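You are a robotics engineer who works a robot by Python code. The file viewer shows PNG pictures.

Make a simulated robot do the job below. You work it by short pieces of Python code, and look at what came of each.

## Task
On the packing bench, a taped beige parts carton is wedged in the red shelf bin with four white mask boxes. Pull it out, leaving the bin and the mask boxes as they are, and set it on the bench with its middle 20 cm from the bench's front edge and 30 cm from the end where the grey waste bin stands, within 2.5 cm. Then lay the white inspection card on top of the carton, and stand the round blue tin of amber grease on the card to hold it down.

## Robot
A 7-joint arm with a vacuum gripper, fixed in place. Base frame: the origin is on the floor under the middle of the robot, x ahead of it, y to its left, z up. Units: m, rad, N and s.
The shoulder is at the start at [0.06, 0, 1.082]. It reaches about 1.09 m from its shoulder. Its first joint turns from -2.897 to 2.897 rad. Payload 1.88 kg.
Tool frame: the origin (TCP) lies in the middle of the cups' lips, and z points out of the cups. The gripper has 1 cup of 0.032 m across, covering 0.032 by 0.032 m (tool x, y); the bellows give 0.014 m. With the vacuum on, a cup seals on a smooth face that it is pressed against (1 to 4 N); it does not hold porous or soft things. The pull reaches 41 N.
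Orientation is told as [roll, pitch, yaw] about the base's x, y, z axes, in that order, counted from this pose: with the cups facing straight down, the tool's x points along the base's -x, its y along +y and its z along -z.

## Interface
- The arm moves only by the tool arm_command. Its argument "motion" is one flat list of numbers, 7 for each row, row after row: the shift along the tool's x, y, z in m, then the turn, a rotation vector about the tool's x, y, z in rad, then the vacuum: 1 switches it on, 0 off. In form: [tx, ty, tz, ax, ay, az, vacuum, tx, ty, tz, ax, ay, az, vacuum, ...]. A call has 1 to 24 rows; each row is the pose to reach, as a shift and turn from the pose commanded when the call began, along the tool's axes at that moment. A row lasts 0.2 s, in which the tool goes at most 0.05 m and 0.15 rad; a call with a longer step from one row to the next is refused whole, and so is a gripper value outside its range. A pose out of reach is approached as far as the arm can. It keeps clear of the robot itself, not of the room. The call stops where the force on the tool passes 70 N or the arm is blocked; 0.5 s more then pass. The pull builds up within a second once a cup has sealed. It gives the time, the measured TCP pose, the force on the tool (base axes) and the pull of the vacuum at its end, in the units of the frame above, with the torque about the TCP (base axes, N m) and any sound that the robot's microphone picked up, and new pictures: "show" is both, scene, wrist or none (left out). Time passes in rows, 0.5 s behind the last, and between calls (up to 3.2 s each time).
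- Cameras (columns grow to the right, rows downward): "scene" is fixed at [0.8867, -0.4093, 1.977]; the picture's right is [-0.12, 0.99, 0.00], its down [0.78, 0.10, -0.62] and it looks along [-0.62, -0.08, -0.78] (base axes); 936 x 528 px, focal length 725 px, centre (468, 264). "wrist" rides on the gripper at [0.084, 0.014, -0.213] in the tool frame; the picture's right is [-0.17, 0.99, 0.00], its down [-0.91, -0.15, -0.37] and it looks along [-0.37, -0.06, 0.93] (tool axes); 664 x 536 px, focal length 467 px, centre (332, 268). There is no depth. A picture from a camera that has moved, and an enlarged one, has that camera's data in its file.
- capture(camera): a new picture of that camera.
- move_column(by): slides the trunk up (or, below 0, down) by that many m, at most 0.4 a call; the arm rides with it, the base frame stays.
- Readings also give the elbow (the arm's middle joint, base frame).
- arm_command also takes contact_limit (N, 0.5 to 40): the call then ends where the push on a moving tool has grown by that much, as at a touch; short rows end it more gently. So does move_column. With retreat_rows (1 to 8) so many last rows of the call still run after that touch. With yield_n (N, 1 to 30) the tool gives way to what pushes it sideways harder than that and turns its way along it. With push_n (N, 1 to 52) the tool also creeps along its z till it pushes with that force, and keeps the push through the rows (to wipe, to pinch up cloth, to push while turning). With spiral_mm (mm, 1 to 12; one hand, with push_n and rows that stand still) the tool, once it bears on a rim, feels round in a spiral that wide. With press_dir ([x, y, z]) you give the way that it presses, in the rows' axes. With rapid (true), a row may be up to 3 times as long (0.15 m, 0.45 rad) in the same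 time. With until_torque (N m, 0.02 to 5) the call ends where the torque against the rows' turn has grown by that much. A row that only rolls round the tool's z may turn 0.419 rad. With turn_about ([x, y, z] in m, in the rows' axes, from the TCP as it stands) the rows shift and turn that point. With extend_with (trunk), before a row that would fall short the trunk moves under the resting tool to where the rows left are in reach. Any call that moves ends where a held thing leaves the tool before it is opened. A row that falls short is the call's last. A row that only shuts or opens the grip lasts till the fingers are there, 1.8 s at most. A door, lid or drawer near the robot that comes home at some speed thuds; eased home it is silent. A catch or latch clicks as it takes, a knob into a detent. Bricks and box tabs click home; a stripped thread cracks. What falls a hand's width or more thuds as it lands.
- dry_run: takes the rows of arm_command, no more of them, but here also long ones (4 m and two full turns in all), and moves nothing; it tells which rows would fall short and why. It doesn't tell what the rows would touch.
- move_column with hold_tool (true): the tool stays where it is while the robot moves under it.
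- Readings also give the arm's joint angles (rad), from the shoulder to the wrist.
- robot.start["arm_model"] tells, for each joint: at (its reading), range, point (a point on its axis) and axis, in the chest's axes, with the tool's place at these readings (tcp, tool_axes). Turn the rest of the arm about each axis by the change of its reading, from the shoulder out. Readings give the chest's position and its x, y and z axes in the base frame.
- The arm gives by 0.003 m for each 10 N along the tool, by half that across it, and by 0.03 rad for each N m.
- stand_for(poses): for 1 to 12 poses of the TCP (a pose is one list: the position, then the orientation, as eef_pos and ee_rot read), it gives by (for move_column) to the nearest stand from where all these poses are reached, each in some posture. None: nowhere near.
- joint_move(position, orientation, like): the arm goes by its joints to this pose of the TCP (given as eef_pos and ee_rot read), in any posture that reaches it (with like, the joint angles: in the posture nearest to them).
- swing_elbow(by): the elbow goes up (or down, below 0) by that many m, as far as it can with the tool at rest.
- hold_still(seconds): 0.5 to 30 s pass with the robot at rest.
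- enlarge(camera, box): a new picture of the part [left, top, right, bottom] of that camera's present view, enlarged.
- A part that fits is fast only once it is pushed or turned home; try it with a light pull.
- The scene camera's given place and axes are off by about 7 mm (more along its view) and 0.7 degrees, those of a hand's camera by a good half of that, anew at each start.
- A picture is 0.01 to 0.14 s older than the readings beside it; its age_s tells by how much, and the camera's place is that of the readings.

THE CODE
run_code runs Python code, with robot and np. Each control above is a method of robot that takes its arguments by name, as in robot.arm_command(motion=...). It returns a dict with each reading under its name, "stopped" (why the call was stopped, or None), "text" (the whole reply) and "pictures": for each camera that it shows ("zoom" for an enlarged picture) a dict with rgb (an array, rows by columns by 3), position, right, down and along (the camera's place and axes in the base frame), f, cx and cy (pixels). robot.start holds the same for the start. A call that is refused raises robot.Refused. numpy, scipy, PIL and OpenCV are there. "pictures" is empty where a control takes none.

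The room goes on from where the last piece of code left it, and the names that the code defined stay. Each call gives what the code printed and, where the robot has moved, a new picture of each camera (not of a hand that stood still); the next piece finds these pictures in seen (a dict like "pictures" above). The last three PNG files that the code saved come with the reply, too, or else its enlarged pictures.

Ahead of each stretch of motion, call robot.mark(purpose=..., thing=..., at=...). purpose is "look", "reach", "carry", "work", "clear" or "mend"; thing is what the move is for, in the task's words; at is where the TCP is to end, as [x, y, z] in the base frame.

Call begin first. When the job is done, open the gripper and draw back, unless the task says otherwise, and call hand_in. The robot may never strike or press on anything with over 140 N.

Request:
begin()

```text
The code runs in /workdir/runs/start0.
time_s: 0.0
eef_pos: [-0.0333, -0.39, 1.1739]
ee_rot: [0.001, 0.0, 0.0]
ft_force: [0.4, -0.3, 0.4]
ft_torque: [0.02, -0.05, -0.02]
pull: 0.1
joint angles: [1.806, -0.04, -0.04, 1.754, -0.546, 1.768, -2.353]
elbow: [0.0574, -0.0159, 1.4809]
trunk travel left (down, up): [-0.525, 0.065]
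chest position: [-0.0006, -0.0007, 1.0824]
chest axes: [[1.0, 0.0, 0.0006], [0.0, 1.0, 0.0002], [-0.0006, -0.0002, 1.0]]
at 0 s; pictures: scene, wrist
```

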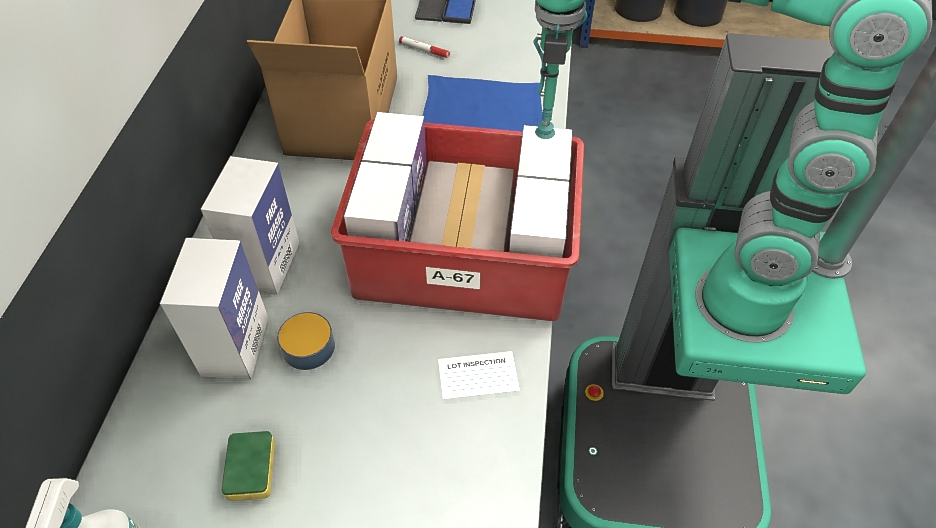

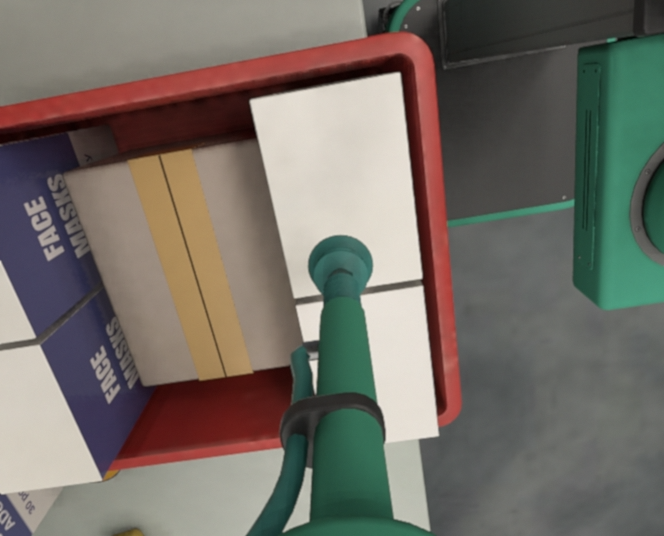

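```python
import json
s=robot.start
for k,v in s.items():
    if k=='pictures':
        for c,p in v.items():
            print(c,{a:(b if a!='rgb' else b.shape) for a,b in p.items()})
    else: print(k,v)
```

```text
stopped None
text time_s: 0.0
eef_pos: [-0.0333, -0.39, 1.1739]
ee_rot: [0.001, 0.0, 0.0]
ft_force: [0.4, -0.3, 0.4]
ft_torque: [0.02, -0.05, -0.02]
pull: 0.1
joint angles: [1.806, -0.04, -0.04, 1.754, -0.546, 1.768, -2.353]
elbow: [0.0574, -0.0159, 1.4809]
trunk travel left (down, up): [-0.525, 0.065]
chest position: [-0.0006, -0.0007, 1.0824]
chest axes: [[1.0, 0.0, 0.0006], [0.0, 1.0, 0.0002], [-0.0006, -0.0002, 1.0]]
time_s 0.0
eef_pos [-0.0333, -0.39, 1.1739]
ee_rot [0.001, 0.0, 0.0]
ft_force [0.4, -0.3, 0.4]
ft_torque [0.02, -0.05, -0.02]
pull 0.1
joint angles [1.806, -0.04, -0.04, 1.754, -0.546, 1.768, -2.353]
elbow [0.0574, -0.0159, 1.4809]
trunk travel left (down, up) [-0.525, 0.065]
chest position [-0.0006, -0.0007, 1.0824]
chest axes [[1.0, 0.0, 0.0006], [0.0, 1.0, 0.0002], [-0.0006, -0.0002, 1.0]]
scene {'position': array([ 0.8867, -0.4093,  1.977 ]), 'right': array([-0.1224,  0.9925,  0.    ]), 'down': array([ 0.7781,  0.0959, -0.6208]), 'along': array([-0.6162, -0.076 , -0.7839]), 'f': 725.3, 'cx': 468.0, 'cy': 264.0, 'age_s': 0.018, 'rgb': (528, 936, 3)}
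wrist {'position': array([-0.117 , -0.3753,  1.3876]), 'right': array([1.675e-01, 9.858e-01, 6.000e-04]), 'down': array([ 0.914 , -0.1556,  0.3748]), 'along': array([ 0.3696, -0.0623, -0.9271]), 'f': 467.4, 'cx': 332.0, 'cy': 268.0, 'age_s': 0.018, 'rgb': (536, 664, 3)}
arm_model {'at': [1.80659, -0.04014, -0.03997, 1.75388, -0.54681, 1.76784, -2.35358], 'range': [[-2.86234, 2.86234], [-1.46608, 2.05949], [-0.45379, 1.65806], [0.03491, 2.56563], [-2.86234, 2.86234], [-2.86234, 2.86234], [-3.00197, 3.00197]], 'point': [[0.0605, 0.0001, -0.1725], [0.0606, 0.0002, 0.0006], [0.0626, 0.0079, 0.1987], [0.0572, -0.0149, 0.3995], [0.0278, -0.1372, 0.4262], [-0.0327, -0.3888, 0.3995], [-0.0327, -0.3888, 0.3295]], 'axis': [[-0.0006, -0.0002, -1.0], [0.9723, -0.2337, -0.0005], [0.9723, -0.2337, -0.0005], [0.9723, -0.2337, -0.0005], [-0.2325, -0.9672, -0.1025], [0.6135, -0.6116, -0.4996], [0.0001, -0.0008, -1.0]], 'slides': [False, False, False, False, False, False, False], 'tcp': [-0.0326, -0.389, 0.0935], 'tool_axes': [[-1.0, 0.0009, -0.0001], [0.0009, 1.0, -0.0008], [0.0001, -0.0008, -1.0]]}
at 0 s; pictures: none, as the robot has not moved
```

```python
from PIL import Image
def save(p,name):
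    Image.fromarray(np.asarray(p['rgb']).astype(np.uint8)).save(name)
r=robot.enlarge(camera='scene',box=[320,90,600,330]); z1=r['pictures']['zoom']; save(z1,'z1.png')
print({a:(b if a!='rgb' else b.shape) for a,b in z1.items()})
r=robot.enlarge(camera='scene',box=[260,290,580,470]); z2=r['pictures']['zoom']; save(z2,'z2.png')
r=robot.enlarge(camera='scene',box=[360,0,760,150]); z3=r['pictures']['zoom']; save(z3,'z3.png')
```

```text
{'position': array([ 0.8867, -0.4093,  1.977 ]), 'right': array([-0.1224,  0.9925,  0.    ]), 'down': array([ 0.7781,  0.0959, -0.6208]), 'along': array([-0.6162, -0.076 , -0.7839]), 'f': 1595.7, 'cx': 485.6, 'cy': 382.8, 'age_s': 0.018, 'rgb': (528, 936, 3)}
at 0 s; pictures: z1.png, z2.png, z3.png
```

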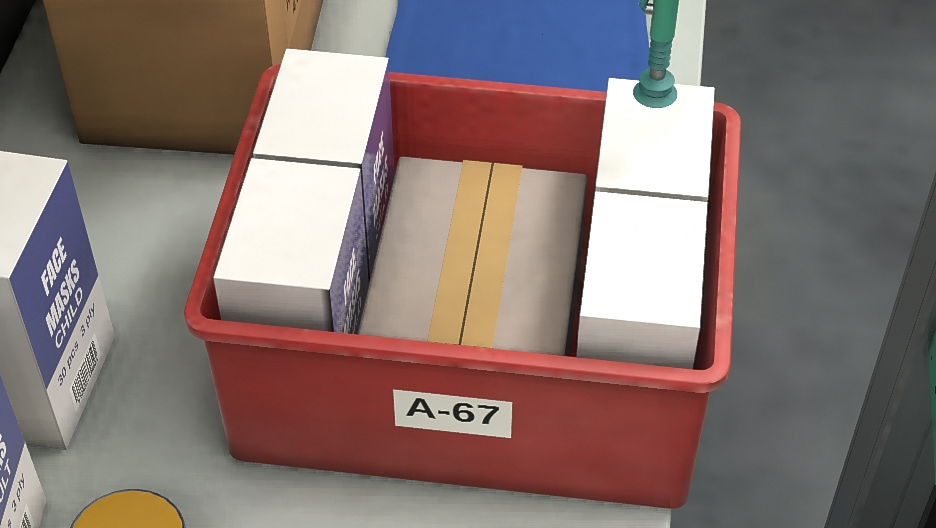

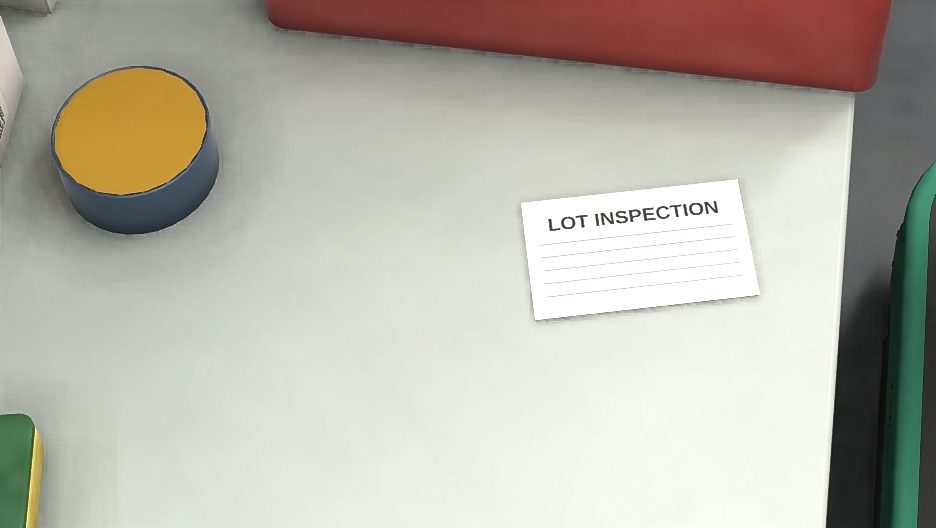

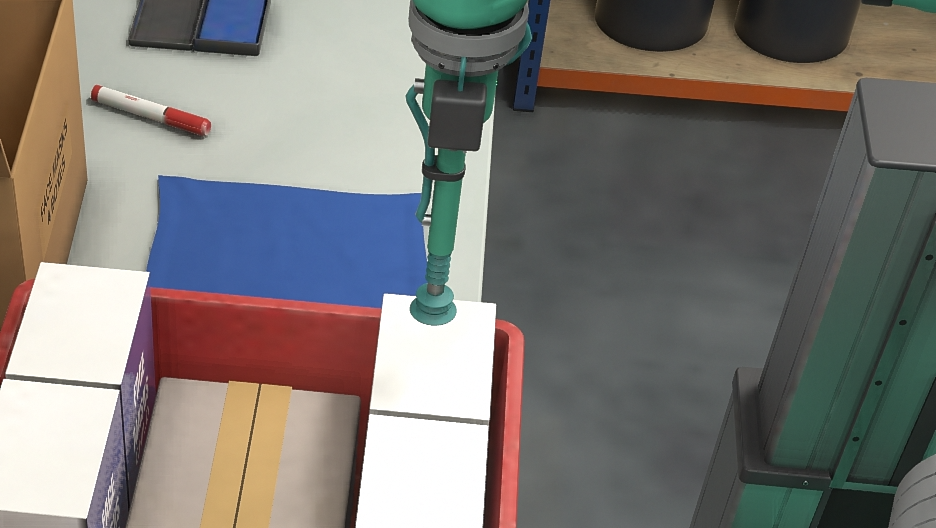

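```python
r=robot.enlarge(camera='scene',box=[256,300,356,380]); z4=r['pictures']['zoom']; save(z4,'z1.png')
r=robot.enlarge(camera='scene',box=[0,380,300,528]); z5=r['pictures']['zoom']; save(z5,'z2.png')
r=robot.enlarge(camera='wrist',box=[0,100,400,500]); z6=r['pictures']['zoom']; save(z6,'z3.png')
print({a:(b if a!='rgb' else b.shape) for a,b in z6.items()})
```

```text
{'position': array([-0.117 , -0.3753,  1.3876]), 'right': array([1.675e-01, 9.858e-01, 6.000e-04]), 'down': array([ 0.914 , -0.1556,  0.3748]), 'along': array([ 0.3696, -0.0623, -0.9271]), 'f': 626.3, 'cx': 444.9, 'cy': 225.1, 'age_s': 0.018, 'rgb': (536, 664, 3)}
at 0 s; pictures: z1.png, z2.png, z3.png
```

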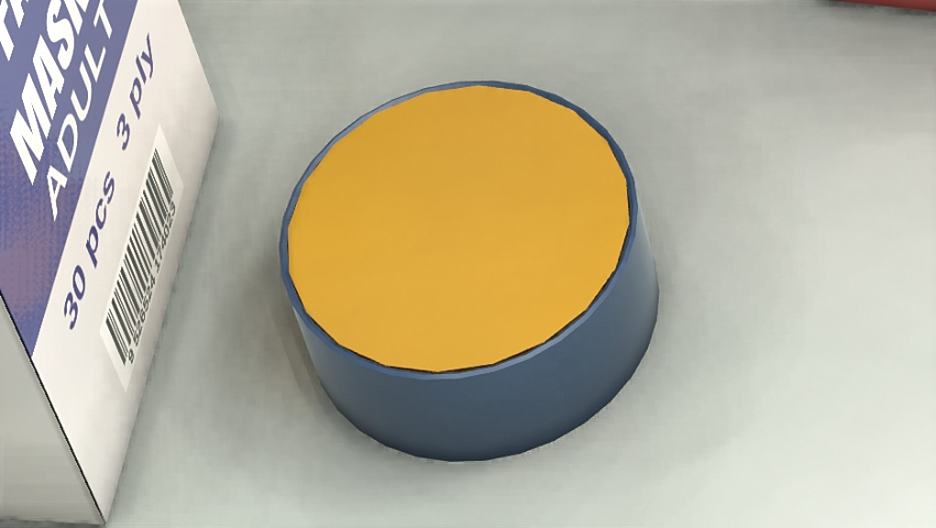

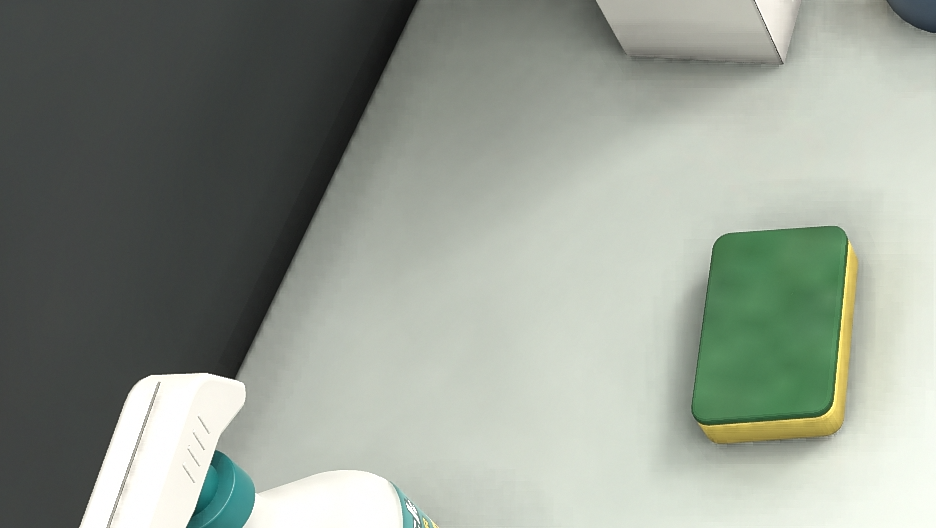

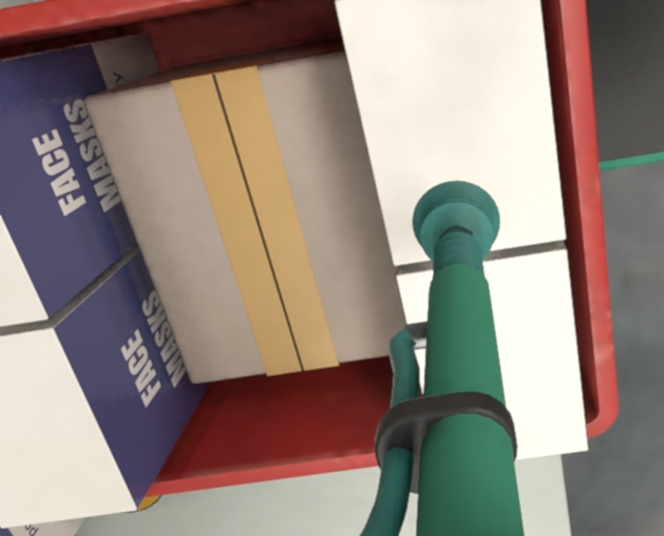

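```python
S0=robot.start['pictures']['scene']; W0=robot.start['pictures']['wrist']
def ray(p,u,v):
    d=np.array(p['along'])+np.array(p['right'])*(u-p['cx'])/p['f']+np.array(p['down'])*(v-p['cy'])/p['f']
    return np.array(p['position'],float),d/np.linalg.norm(d)
def onz(p,u,v,z):
    o,d=ray(p,u,v); return o+d*(z-o[2])/d[2]
def proj(p,X):
    q=np.array(X,float)-p['position']; w=q@p['along']
    return np.array([p['cx']+p['f']*(q@p['right'])/w,p['cy']+p['f']*(q@p['down'])/w])
def tri(*obs):
    A=np.zeros((3,3));b=np.zeros(3);R=[]
    for p,u,v in obs:
        o,d=ray(p,u,v);M=np.eye(3)-np.outer(d,d);A+=M;b+=M@o;R.append((o,M))
    X=np.linalg.solve(A,b)
    return X.round(4),[round(float(np.linalg.norm(M@(X-o))),4) for o,M in R]
print('R far -x-y',tri((z1,609,79),(W0,250,99)))
print('R far -x+y',tri((z1,714,87),(W0,401,72)))
print('R far +x-y',tri((z1,595,188),(W0,295,298)))
print('R far +x+y',tri((z1,709,198),(W0,421,280)))
print('R near +x+y',tri((z1,700,327),(W0,438,436)))
print('L near +x+y',tri((z1,330,290),(W0,102,479)))
print('L near -x+y',tri((z1,360,168),(W0,41,345)))
print('carton -x-y',tri((z1,399,157),(z6,86,97)))
print('tape -x -y',tri((z1,463,160),(z6,171,81)))
print('tape -x +y',tri((z1,522,165),(z6,258,66)))
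print('tape -x mid',tri((z1,493,163),(z6,214,73)))
```

```text
R far -x-y (array([-0.1151, -0.4268,  1.1137]), [0.0053, 0.0053])
R far -x+y (array([-0.114 , -0.3428,  1.1175]), [0.0045, 0.0045])
R far +x-y (array([ 0.0093, -0.4273,  1.1123]), [0.0061, 0.0061])
R far +x+y (array([ 0.0096, -0.3428,  1.1143]), [0.0037, 0.0037])
R near +x+y (array([ 0.138 , -0.3434,  1.1128]), [0.0046, 0.0046])
L near +x+y (array([ 0.1392, -0.6091,  1.111 ]), [0.007, 0.007])
L near -x+y (array([ 0.0148, -0.6082,  1.1121]), [0.0079, 0.0079])
carton -x-y (array([-0.088 , -0.5973,  1.0283]), [0.008, 0.008])
tape -x -y (array([-0.0883, -0.5429,  1.0327]), [0.0069, 0.0069])
tape -x +y (array([-0.0879, -0.4921,  1.0342]), [0.007, 0.007])
tape -x mid (array([-0.0883, -0.5173,  1.0329]), [0.0066, 0.0066])
at 0 s; pictures: none, as the robot has not moved
```

```python
tcp=np.array(robot.start['eef_pos'])
print('scene tcp',proj(z3,tcp),'wrist',proj(z6,tcp),proj(W0,tcp))
r=robot.enlarge(camera='scene',box=[500,105,590,155]); zc0=r['pictures']['zoom']; save(zc0,'z1.png'); print(proj(zc0,tcp),zc0['f'])
r=robot.enlarge(camera='wrist',box=[280,215,400,315]); zw0=r['pictures']['zoom']; save(zw0,'z2.png'); print(proj(zw0,tcp),zw0['f'])
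for z in (0.88,0.9,0.92):
    print('z',z)
    for n,(u,v) in dict(card1=(438,358),card2=(513,351),card3=(520,390),card4=(443,399),edge1=(541,527),edge2=(552,322),edge3=(571,60),top=(500,0),botL=(100,527),sponge=(247,470),tinb=(306,349),mb1=(200,376),mb2=(252,378),mb3=(267,320)).items():
        print('  ',n,onz(S0,u,v,z).round(3))
for z in (1.09,1.11):
    print([onz(S0,u,v,z).round(3) for u,v in [(185,238),(240,240),(218,307),(160,304)]])
print('carton corners wrist',[onz(z6,u,v,1.032).round(3) for u,v in [(86,97),(192,383),(171,81),(258,66),(267,375),(339,367)]])
```

```text
scene tcp [439.84991038 311.80458975] wrist [443.26671456 221.54426192] [330.78109913 265.34639633]
[498.97125371 297.63041465] 7543.5
[282.56711903 269.8776154 ] 2505.1
z 0.88
   card1 [ 0.239 -0.542  0.88 ]
   card2 [ 0.209 -0.413  0.88 ]
   card3 [ 0.284 -0.395  0.88 ]
   card4 [ 0.317 -0.522  0.88 ]
   edge1 [ 0.51  -0.346  0.88 ]
   edge2 [ 0.139 -0.348  0.88 ]
   edge3 [-0.648 -0.341  0.88 ]
   top [-0.892 -0.541  0.88 ]
   botL [ 0.591 -1.002  0.88 ]
   sponge [ 0.478 -0.811  0.88 ]
   tinb [ 0.249 -0.776  0.88 ]
   mb1 [ 0.325 -0.943  0.88 ]
   mb2 [ 0.317 -0.853  0.88 ]
   mb3 [ 0.198 -0.862  0.88 ]
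z 0.9
   card1 [ 0.251 -0.54   0.9  ]
   card2 [ 0.221 -0.413  0.9  ]
   card3 [ 0.295 -0.395  0.9  ]
   card4 [ 0.327 -0.52   0.9  ]
   edge1 [ 0.517 -0.347  0.9  ]
   edge2 [ 0.153 -0.349  0.9  ]
   edge3 [-0.62  -0.342  0.9  ]
   top [-0.86  -0.539  0.9  ]
   botL [ 0.596 -0.991  0.9  ]
   sponge [ 0.485 -0.803  0.9  ]
   tinb [ 0.261 -0.769  0.9  ]
   mb1 [ 0.335 -0.933  0.9  ]
   mb2 [ 0.328 -0.845  0.9  ]
   mb3 [ 0.211 -0.854  0.9  ]
z 0.92
   card1 [ 0.263 -0.537  0.92 ]
   card2 [ 0.233 -0.413  0.92 ]
   card3 [ 0.306 -0.395  0.92 ]
   card4 [ 0.338 -0.518  0.92 ]
   edge1 [ 0.524 -0.348  0.92 ]
   edge2 [ 0.166 -0.35   0.92 ]
   edge3 [-0.592 -0.343  0.92 ]
   top [-0.827 -0.536  0.92 ]
   botL [ 0.602 -0.98   0.92 ]
   sponge [ 0.493 -0.796  0.92 ]
   tinb [ 0.273 -0.763  0.92 ]
   mb1 [ 0.345 -0.923  0.92 ]
   mb2 [ 0.338 -0.837  0.92 ]
   mb3 [ 0.223 -0.846  0.92 ]
[array([ 0.192, -0.953,  1.09 ]), array([ 0.185, -0.864,  1.09 ]), array([ 0.316, -0.855,  1.09 ]), array([ 0.322, -0.943,  1.09 ])]
[array([ 0.208, -0.941,  1.11 ]), array([ 0.201, -0.854,  1.11 ]), array([ 0.329, -0.845,  1.11 ]), array([ 0.334, -0.931,  1.11 ])]
carton corners wrist [array([-0.086, -0.586,  1.032]), array([ 0.11 , -0.589,  1.032]), array([-0.087, -0.536,  1.032]), array([-0.087, -0.486,  1.032]), array([ 0.113, -0.536,  1.032]), array([ 0.115, -0.487,  1.032])]
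at 0 s; pictures: z1.png, z2.png
```

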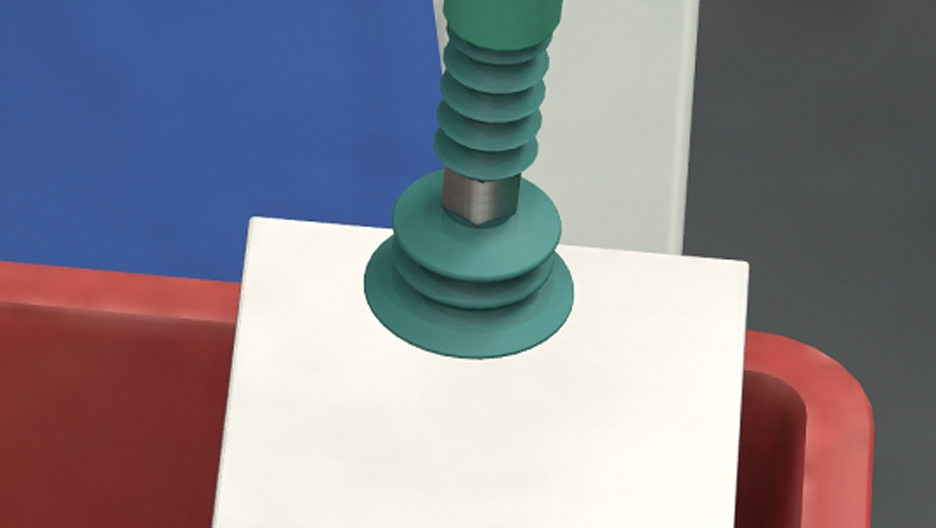

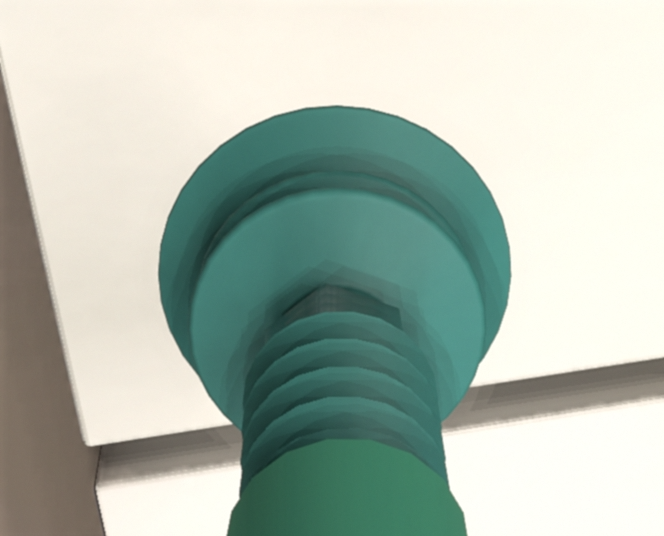

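```python
from scipy.spatial.transform import Rotation as Rot, Slerp
R0=np.diag([-1.,1,-1])
def Rof(rpy): return Rot.from_euler('xyz',rpy).as_matrix()@R0
def rpy_of(R): return Rot.from_matrix(R@R0.T).as_euler('xyz')
class St: pass
st=St(); st.p=np.array(robot.start['eef_pos'],float); st.R=Rof(robot.start['ee_rot']); st.last=robot.start
def rows_for(poses,vac):
    out=[]
    for i,(p,R) in enumerate(poses):
        v=vac[i] if hasattr(vac,'__len__') else vac
        out+=list(st.R.T@(np.array(p)-st.p))+list(Rot.from_matrix(st.R.T@R).as_rotvec())+[v]
    return [float(x) for x in out]
def brief(r):
    print({k:r.get(k) for k in ('time_s','eef_pos','ee_rot','ft_force','ft_torque','pull','stopped','joint angles','elbow')})
def send(poses,vac,**kw):
    r=robot.arm_command(motion=rows_for(poses,vac),**kw)
    st.last=r
    if r['stopped'] is None and not kw.get('push_n') and not kw.get('yield_n'):
        st.p=np.array(poses[-1][0],float); st.R=poses[-1][1]
    else:
        st.p=np.array(r['eef_pos'],float); st.R=Rof(r['ee_rot'])
    print(r['text'])
    return r
def bez(P,n=400):
    P=np.array(P,float); t=np.linspace(0,1,n)[:,None,None]
    Q=np.repeat(P[None],n,0)
    while Q.shape[1]>1: Q=Q[:,:-1]*(1-t)+Q[:,1:]*t
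    return Q[:,0]
def timed(curve,Rend=None,n=None,vmax=0.04,wmax=0.12,ramp=0.3,rspan=(0,1),Rstart=None):
    Rs=st.R if Rstart is None else Rstart
    Rend=Rs if Rend is None else Rend
    s=np.r_[0,np.cumsum(np.linalg.norm(np.diff(curve,axis=0),axis=1))]; L=s[-1]
    rv=Rot.from_matrix(Rs.T@Rend).as_rotvec(); A=np.linalg.norm(rv)
    if n is None: n=max(2,int(np.ceil(max(L/vmax,A/wmax/(rspan[1]-rspan[0]))/(1-ramp))))
    t=np.linspace(0,1,1001); v=np.minimum(1,np.minimum(t,1-t)/ramp); u=np.cumsum(v); u=(u-u[0])/(u[-1]-u[0])
    out=[]
    for k in range(1,n+1):
        f=np.interp(k/n,t,u)
        p=np.array([np.interp(f*L,s,curve[:,j]) for j in range(3)])
        g=np.clip((f-rspan[0])/(rspan[1]-rspan[0]),0,1)
        out.append((p,Rs@Rot.from_rotvec(rv*g).as_matrix()))
    return out
DOWN=Rof([0,0,0])
goal=np.array([0.013,-0.517,1.06])
path=timed(bez([st.p,[0.005,-0.50,1.18],[0.013,-0.517,1.17],goal]),DOWN)
for p,R in path: print(p.round(3))
print(robot.dry_run(motion=rows_for(path,0))['text'])
robot.mark(purpose='reach',thing='taped beige parts carton',at=[0.013,-0.517,1.032])
r=send(path,0)
```

```text
[-0.031 -0.398  1.174]
[-0.022 -0.421  1.175]
[-0.01  -0.457  1.174]
[ 0.003 -0.492  1.163]
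[ 0.011 -0.511  1.13 ]
[ 0.013 -0.516  1.093]
[ 0.013 -0.517  1.068]
[ 0.013 -0.517  1.06 ]
every row is in reach
time_s: 2.7
eef_pos: [0.0115, -0.5168, 1.061]
ee_rot: [0.001, 0.0, -0.002]
ft_force: [-0.2, 0.8, -0.9]
ft_torque: [0.03, 0.0, 0.03]
pull: 0.0
joint angles: [1.663, 0.236, 0.068, 1.592, -0.426, 1.478, -2.091]
elbow: [0.0472, -0.1388, 1.4496]
joints allow a turn about the tool's z of: [5.061, -0.873]
trunk travel left (down, up): [-0.525, 0.065]
chest position: [-0.0005, -0.001, 1.0824]
chest axes: [[1.0, 0.0, 0.0005], [0.0, 1.0, 0.0005], [-0.0005, -0.0005, 1.0]]
at 3 s; pictures: scene, wrist
```

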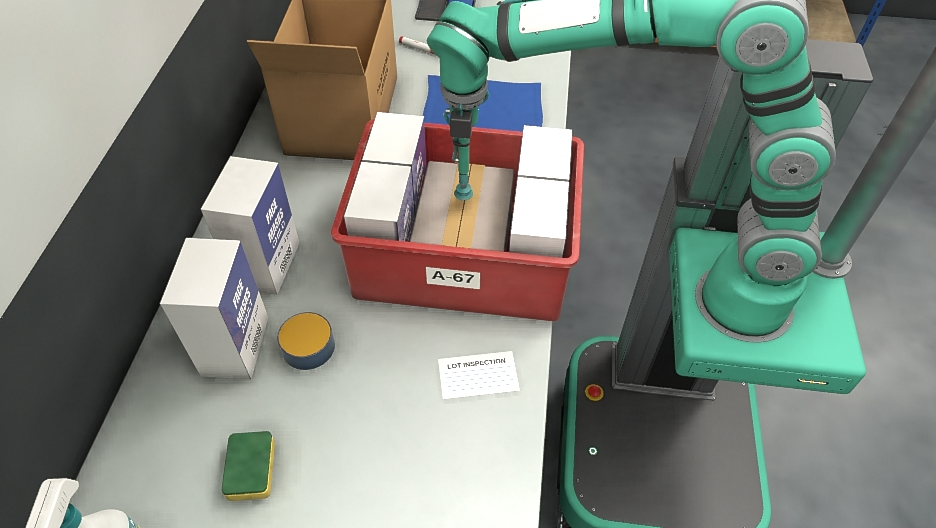

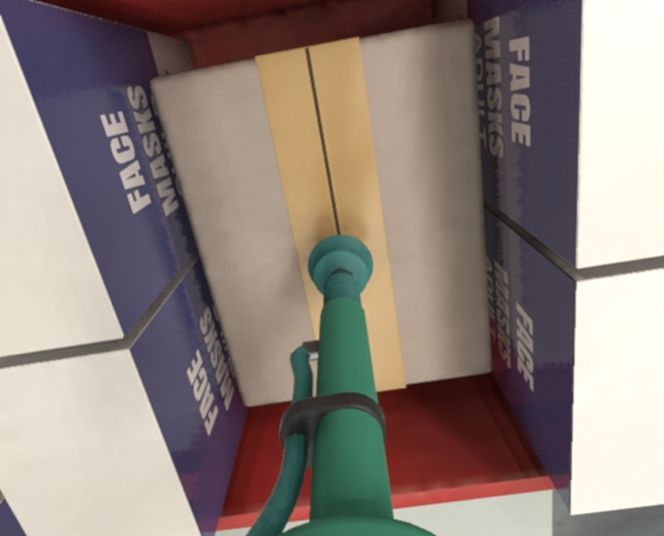

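```python
W1=seen['wrist']; S1=seen['scene']; P1=st.last
print({a:b for a,b in W1.items() if a!='rgb'})
r=robot.enlarge(camera='wrist',box=[240,20,400,150]); za=r['pictures']['zoom']; save(za,'z1.png')
r=robot.enlarge(camera='scene',box=[390,150,540,255]); zc1=r['pictures']['zoom']; save(zc1,'z2.png'); print(proj(zc1,P1['eef_pos']))
# shift of the wrist camera, from where the cup is seen
def fixw(p,dr=-0.0048,dd=0.0):
    q=dict(p); q['position']=np.array(p['position'])+dr*np.array(p['right'])+dd*np.array(p['down']); return q
w0=fixw(z6); w1=fixw(W1)
for n,a,b in [('c -x-y',(86,97),(151,80)),('c +x-y',(192,383),(246,407)),('t1',(171,81),(255,56)),('t2',(258,66),(359,37)),('t3',(339,367),(406,388))]:
    print(n,tri((w0,*a),(w1,*b)))
C=np.array([onz(w1,u,v,1.032) for u,v in [(151,80),(473,19),(492,373),(246,407)]]); print(C.round(4),C.mean(0))
print([onz(w1,u,v,1.113).round(3) for u,v in [(125,338),(577,269),(571,513)]])
```

```text
{'position': array([-0.0721, -0.5033,  1.2746]), 'right': array([0.1659, 0.9861, 0.0015]), 'down': array([ 0.9139, -0.1543,  0.3754]), 'along': array([ 0.3705, -0.0609, -0.9268]), 'f': 467.4, 'cx': 332.0, 'cy': 268.0, 'age_s': 0.039}
[484.34142156 219.80751044]
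c -x-y (array([-0.0868, -0.5966,  1.023 ]), [0.0005, 0.0005])
c +x-y (array([ 0.1108, -0.5946,  1.0298]), [0.0001, 0.0001])
t1 (array([-0.0881, -0.5419,  1.0299]), [0.0008, 0.0008])
t2 (array([-0.0879, -0.4917,  1.0284]), [0.0009, 0.0009])
t3 (array([ 0.1139, -0.4918,  1.0302]), [0.0008, 0.0008])
[[-0.0867 -0.5937  1.032 ]
 [-0.0872 -0.4394  1.032 ]
 [ 0.1094 -0.4383  1.032 ]
 [ 0.1091 -0.5938  1.032 ]] [ 0.01115031 -0.51628453  1.032     ]
[array([ 0.008, -0.605,  1.113]), array([ 0.007, -0.428,  1.113]), array([ 0.134, -0.428,  1.113])]
at 3 s; pictures: z1.png, z2.png
```

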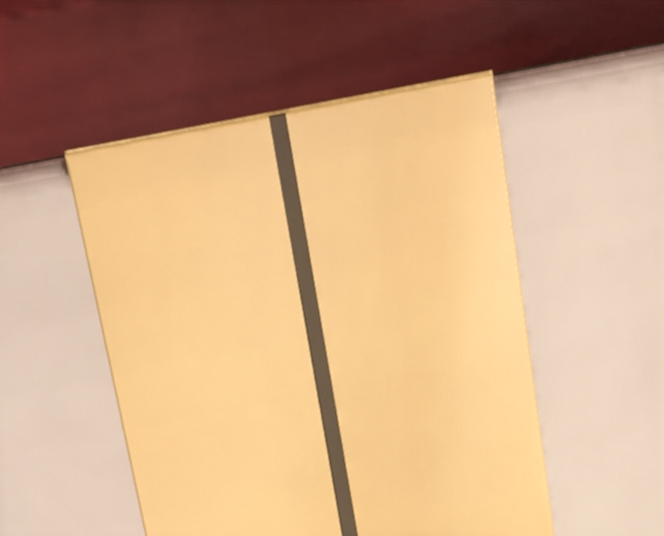

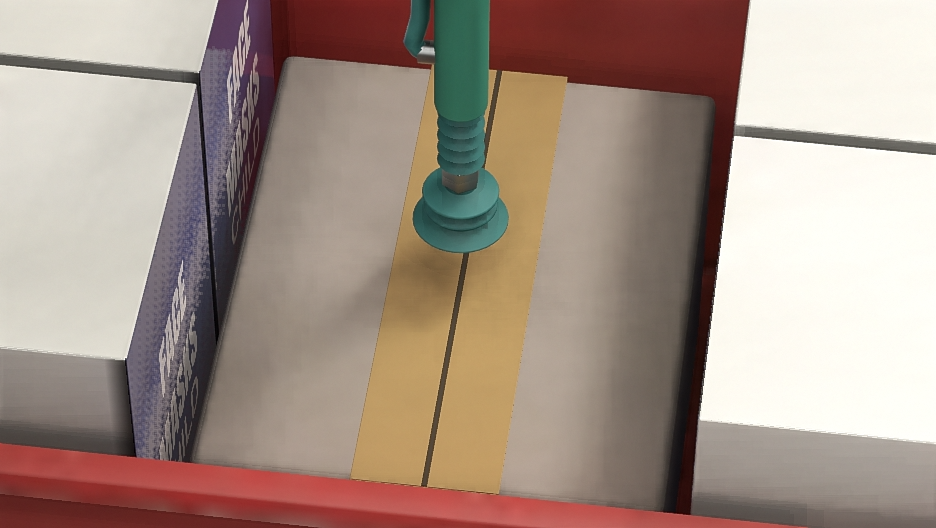

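```python
robot.mark(purpose='reach',thing='taped beige parts carton',at=[0.0125,-0.5168,1.026])
zs=[1.05,1.04,1.035,1.031,1.027,1.024,1.021,1.018]
path=[(np.array([0.013,-0.517,z]),DOWN) for z in zs]
r=send(path,1,contact_limit=4)
```

```text
time_s: 4.5
eef_pos: [0.0132, -0.5182, 1.0371]
ee_rot: [0.001, -0.002, -0.002]
ft_force: [0.6, 0.4, 0.2]
ft_torque: [0.01, -0.05, -0.01]
pull: 40.7
joint angles: [1.663, 0.241, 0.096, 1.613, -0.4, 1.41, -2.065]
elbow: [0.0454, -0.1493, 1.448]
joints allow a turn about the tool's z of: [5.061, -0.873]
trunk travel left (down, up): [-0.525, 0.065]
chest position: [-0.0018, 0.0018, 1.0812]
chest axes: [[1.0, 0.0, 0.0006], [0.0, 1.0, -0.0004], [-0.0006, 0.0004, 1.0]]
stopped in row 4: the force on the tool changed by as much as was asked; the commanded pose now lies on the row's line, as far along as the tool got
at 4 s; pictures: scene, wrist
```

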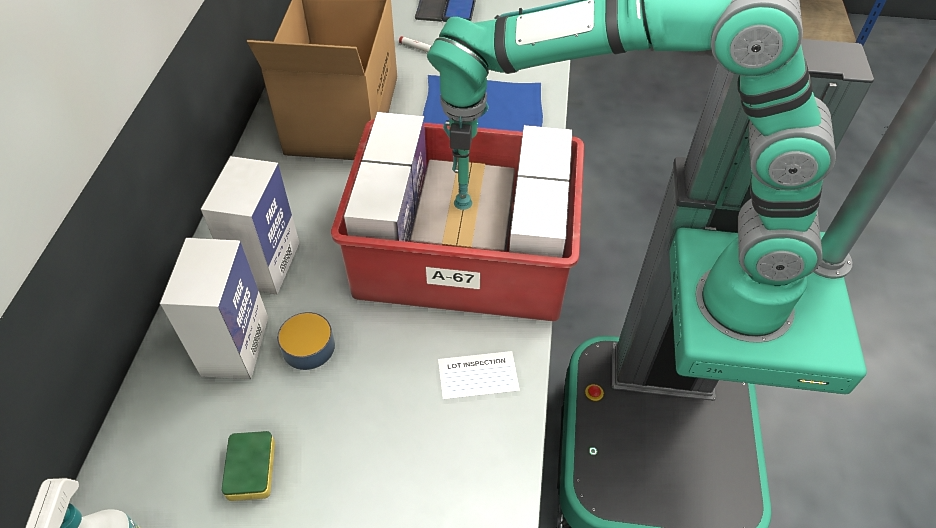

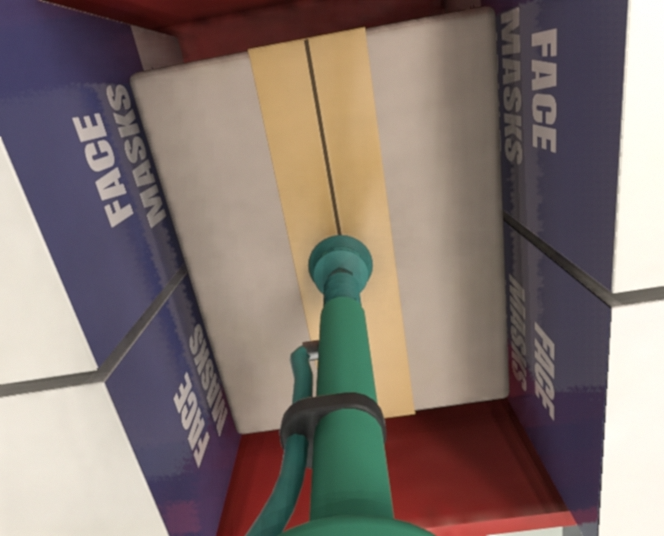

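```python
W2=seen['wrist']; S2=seen['scene']; P2=st.last
st.p=np.array([0.013,-0.517,st.p[2]]); st.R=DOWN
goal=np.array([0.013,-0.5168,1.28])
path=timed(bez([st.p,goal]),DOWN,vmax=0.025,ramp=0.25)
print(len(path),robot.dry_run(motion=rows_for(path,1))['text'])
robot.mark(purpose='work',thing='taped beige parts carton',at=list(goal))
r=send(path,1)
```

```text
13 every row is in reach
time_s: 7.9
eef_pos: [0.0118, -0.5154, 1.2823]
ee_rot: [0.001, 0.0, -0.002]
ft_force: [-0.4, -0.9, -3.8]
ft_torque: [0.0, 0.0, 0.0]
pull: 40.6
joint angles: [1.665, 0.396, -0.169, 1.079, -0.855, 2.323, -2.52]
elbow: [0.0462, -0.1599, 1.4496]
joints allow a turn about the tool's z of: [5.411, -0.349]
trunk travel left (down, up): [-0.525, 0.065]
chest position: [-0.0018, 0.0017, 1.0813]
chest axes: [[1.0, 0.0, 0.0005], [0.0, 1.0, -0.0003], [-0.0005, 0.0003, 1.0]]
at 8 s; pictures: scene, wrist
```

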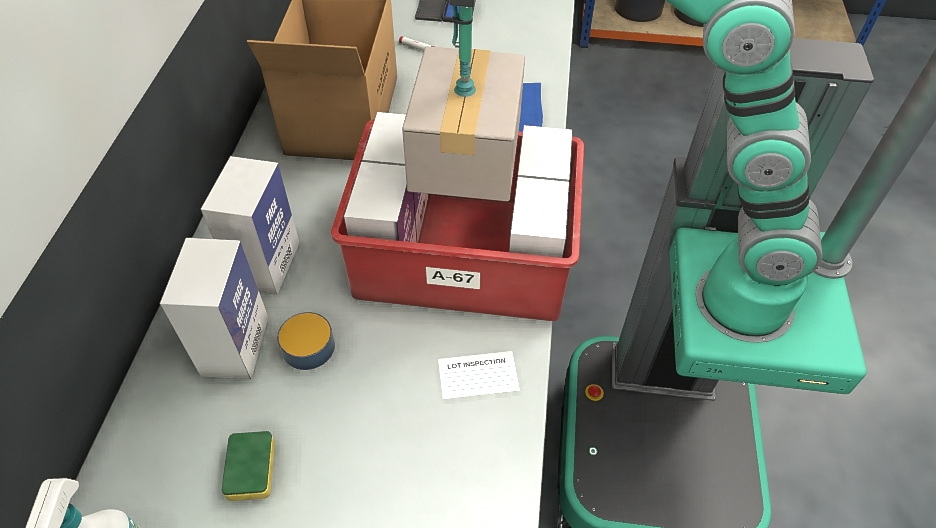

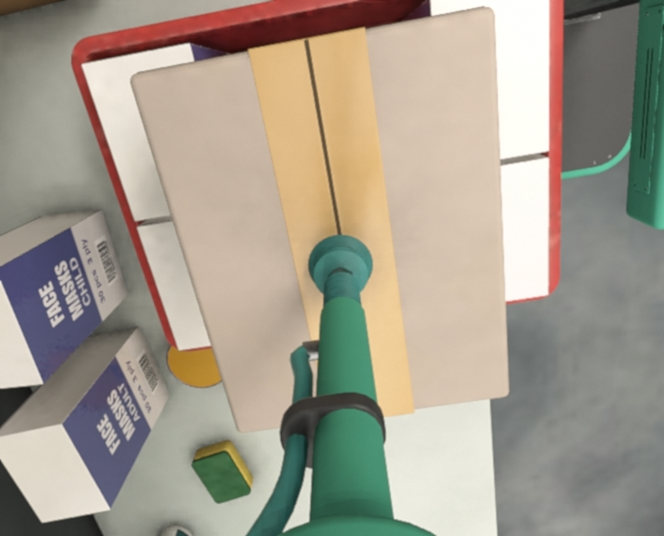

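```python
W3=seen['wrist']; S3=seen['scene']; P3=st.last
r=robot.enlarge(camera='scene',box=[380,35,560,215]); zc3=r['pictures']['zoom']; save(zc3,'z1.png'); print(proj(zc3,P3['eef_pos']))
r=robot.enlarge(camera='wrist',box=[110,320,290,536]); zw3=r['pictures']['zoom']; save(zw3,'z2.png')
w3=fixw(W3)
for z in (0.9,0.91,0.92):
    print(z,[onz(w3,u,v,z).round(3) for u,v in [(490,402),(497,535),(100,535),(400,535)]])
for x in (0.3,0.35,0.4,0.45):
  for z in (1.28,1.22,1.15):
    print(x,z,robot.dry_run(motion=rows_for([(np.array([x,-0.545,z]),DOWN)],1))['text'])
```

```text
[465.57569301 165.66664543]
0.9 [array([ 0.429, -0.34 ,  0.9  ]), array([ 0.725, -0.34 ,  0.9  ]), array([ 0.606, -1.042,  0.9  ]), array([ 0.696, -0.511,  0.9  ])]
0.91 [array([ 0.421, -0.343,  0.91 ]), array([ 0.711, -0.343,  0.91 ]), array([ 0.594, -1.033,  0.91 ]), array([ 0.683, -0.511,  0.91 ])]
0.92 [array([ 0.412, -0.346,  0.92 ]), array([ 0.698, -0.345,  0.92 ]), array([ 0.583, -1.024,  0.92 ]), array([ 0.67 , -0.511,  0.92 ])]
0.3 1.28 every row is in reach
0.3 1.22 every row is in reach
0.3 1.15 every row is in reach
0.35 1.28 would fall short: row 1 (row 1: joint 6 at its end (1 is at the shoulder); short by 0.036 m and 0.0 rad; the last pose is in reach with the trunk moved by 0.05 m; with extend_with the robot looks for a place from which the rows are in reach)
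0.35 1.22 every row is in reach
0.35 1.15 every row is in reach
0.4 1.28 would fall short: row 1 (row 1: joint 6 at its end (1 is at the shoulder); short by 0.074 m and 0.0 rad; no clear posture reaches the last pose from here; it does with the tool turned by [-0.524, 0.0, 0.0] rad about the base axes; with extend_with the robot looks for a place from which the rows are in reach)
0.4 1.22 every row is in reach
0.4 1.15 every row is in reach
0.45 1.28 would fall short: row 1 (row 1: joint 6 at its end (1 is at the shoulder); short by 0.126 m and 0.0 rad; no clear posture reaches the last pose from here; it does with the tool turned by [-0.524, 0.0, 0.0] rad about the base axes; with extend_with the robot looks for a place from which the rows are in reach)
0.45 1.22 would fall short: row 1 (row 1: joint 6 at its end (1 is at the shoulder); short by 0.046 m and 0.0 rad; the last pose is in reach with the trunk moved by 0.05 m; with extend_with the robot looks for a place from which the rows are in reach)
0.45 1.15 every row is in reach
at 8 s; pictures: scene, wrist, z1.png, z2.png
```

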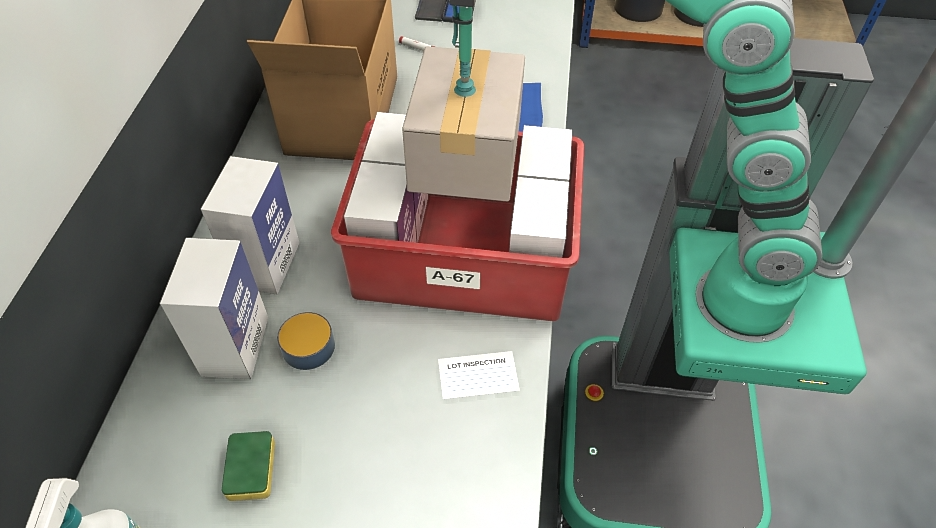

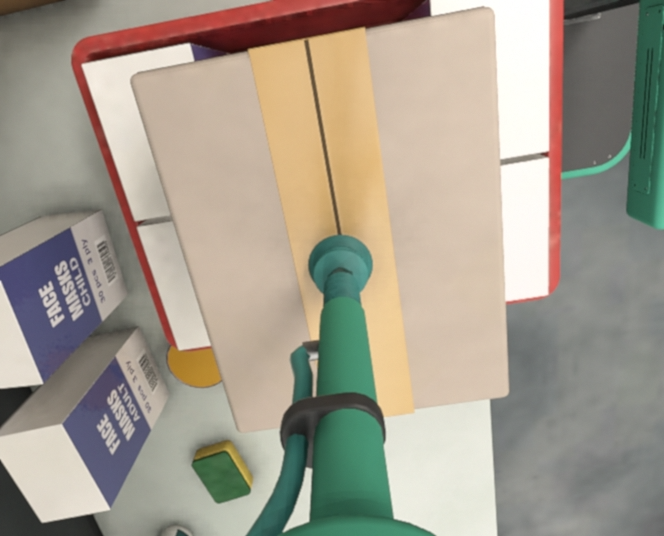

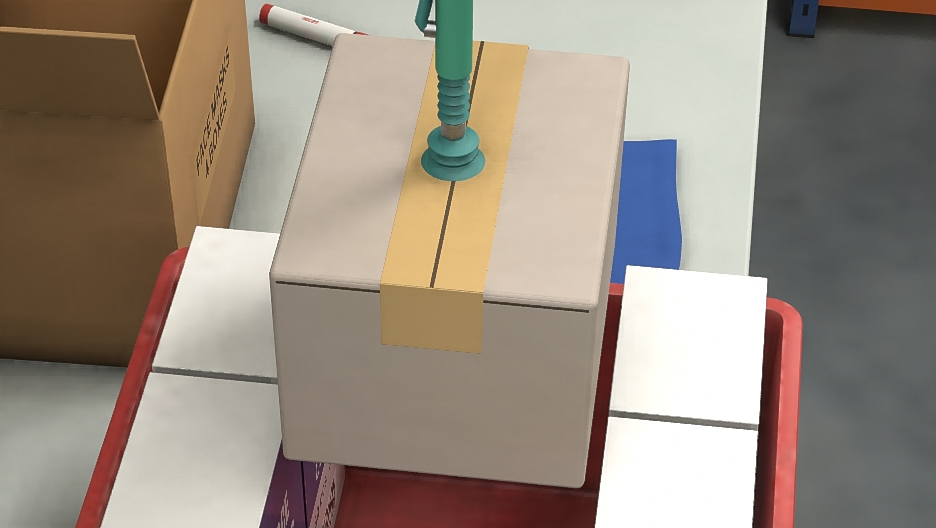

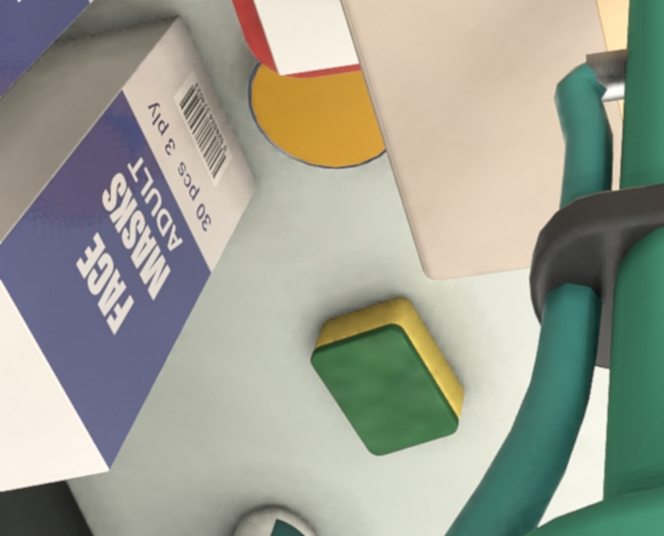

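```python
def onx(p,u,v,x):
    o,d=ray(p,u,v); return o+d*(x-o[0])/d[0]
print([onx(zc3,u,v,0.112).round(3) for u,v in [(272,276),(284,459),(597,305),(583,487)]])
goal=np.array([0.42,-0.543,1.19])
path=timed(bez([st.p,[0.25,-0.525,1.285],[0.34,-0.535,1.28],goal]),DOWN,vmax=0.04,ramp=0.3)
for p,R in path: print(p.round(3))
d=robot.dry_run(motion=rows_for(path,1))['text']; print(d)
if d.startswith('every row'):
    robot.mark(purpose='carry',thing='taped beige parts carton',at=list(goal))
    r=send(path,1)
```

```text
[array([ 0.112, -0.598,  1.287]), array([ 0.112, -0.6  ,  1.159]), array([ 0.112, -0.44 ,  1.285]), array([ 0.112, -0.441,  1.158])]
[ 0.017 -0.517  1.28 ]
[ 0.029 -0.517  1.28 ]
[ 0.049 -0.518  1.281]
[ 0.078 -0.519  1.281]
[ 0.114 -0.521  1.281]
[ 0.152 -0.523  1.281]
[ 0.191 -0.525  1.28 ]
[ 0.229 -0.527  1.277]
[ 0.268 -0.529  1.272]
[ 0.305 -0.532  1.264]
[ 0.341 -0.535  1.25 ]
[ 0.372 -0.538  1.233]
[ 0.395 -0.54   1.215]
[ 0.409 -0.542  1.202]
[ 0.417 -0.543  1.193]
[ 0.42  -0.543  1.19 ]
every row is in reach
time_s: 11.6
eef_pos: [0.4194, -0.5432, 1.1914]
ee_rot: [-0.001, -0.002, -0.002]
ft_force: [0.5, 0.4, -4.1]
ft_torque: [-0.03, -0.03, -0.01]
pull: 40.1
joint angles: [0.986, 0.798, -0.136, 0.625, -0.874, 2.353, -1.861]
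elbow: [0.2205, -0.245, 1.3529]
joints allow a turn about the tool's z of: [4.887, -1.047]
trunk travel left (down, up): [-0.525, 0.065]
chest position: [-0.0017, 0.0017, 1.0813]
chest axes: [[1.0, 0.0, 0.0005], [0.0, 1.0, -0.0002], [-0.0005, 0.0002, 1.0]]
at 12 s; pictures: scene, wrist
```

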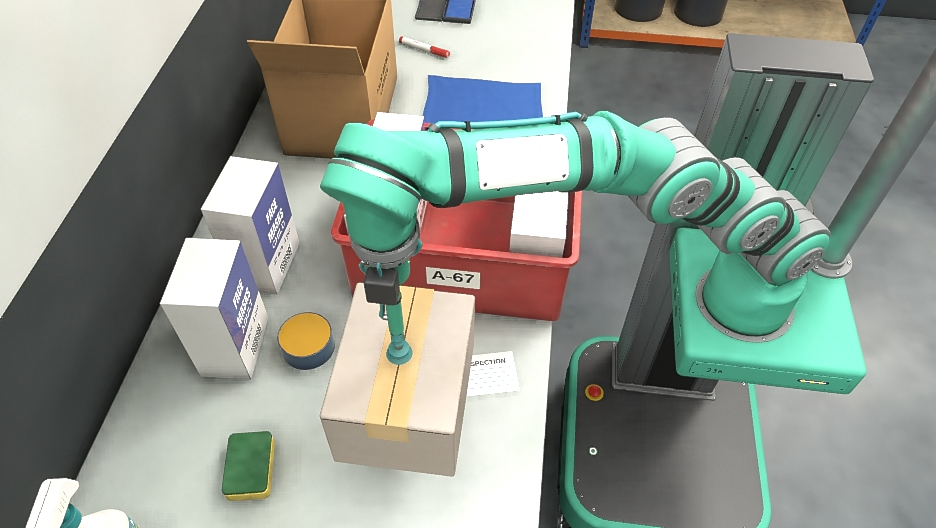

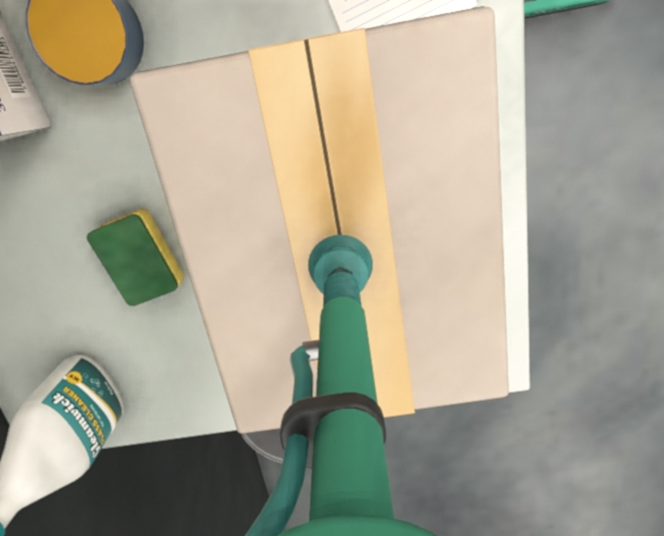

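```python
W4=seen['wrist']; S4=seen['scene']; P4=st.last
r=robot.enlarge(camera='wrist',box=[200,400,340,513]); zb4=r['pictures']['zoom']; save(zb4,'z1.png')
r=robot.enlarge(camera='wrist',box=[460,340,570,429]); ze4=r['pictures']['zoom']; save(ze4,'z2.png')
r=robot.enlarge(camera='wrist',box=[20,0,150,105]); zt4=r['pictures']['zoom']; save(zt4,'z3.png')
r=robot.enlarge(camera='scene',box=[350,325,450,381]); zc4=r['pictures']['zoom']; print(proj(zc4,P4['eef_pos']))
r=robot.enlarge(camera='wrist',box=[70,195,210,308]); zs4=r['pictures']['zoom']
r=robot.enlarge(camera='scene',box=[180,420,330,505]); zsS=r['pictures']['zoom']
```

```text
[542.19563575 257.41613442]
at 12 s; pictures: z1.png, z2.png, z3.png
```

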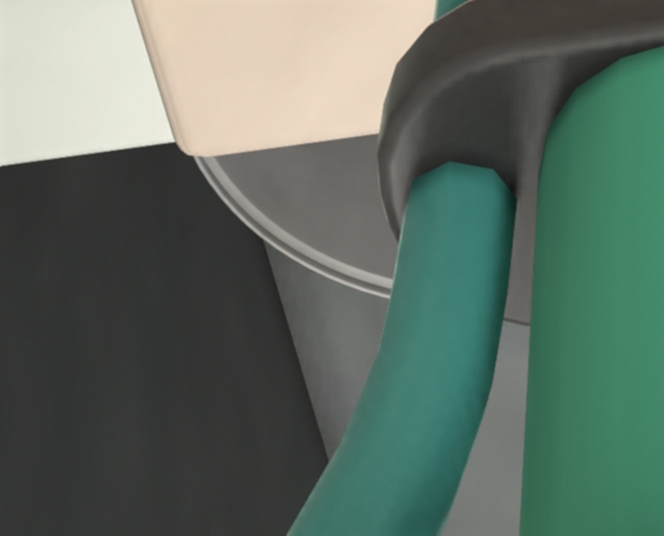

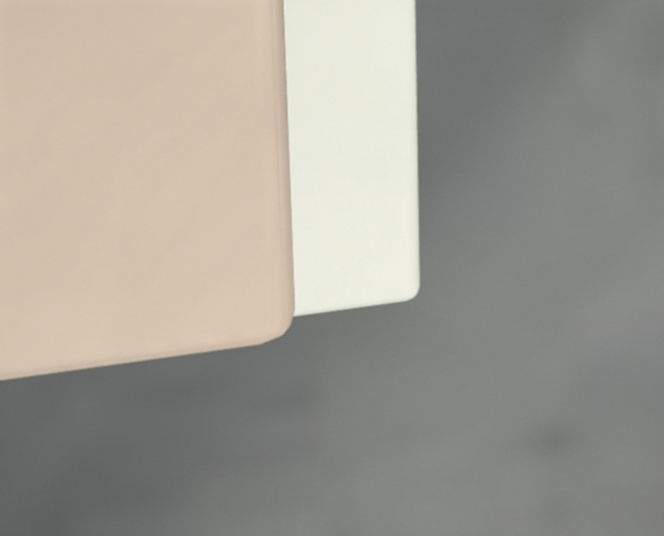

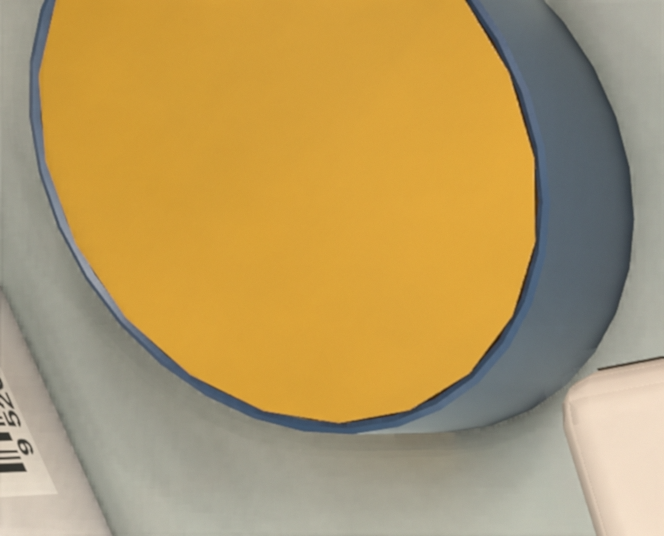

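```python
save(zc4,'y1.png'); save(zs4,'y2.png'); save(zsS,'y3.png')
```

```text
at 12 s; pictures: y1.png, y2.png, y3.png
```

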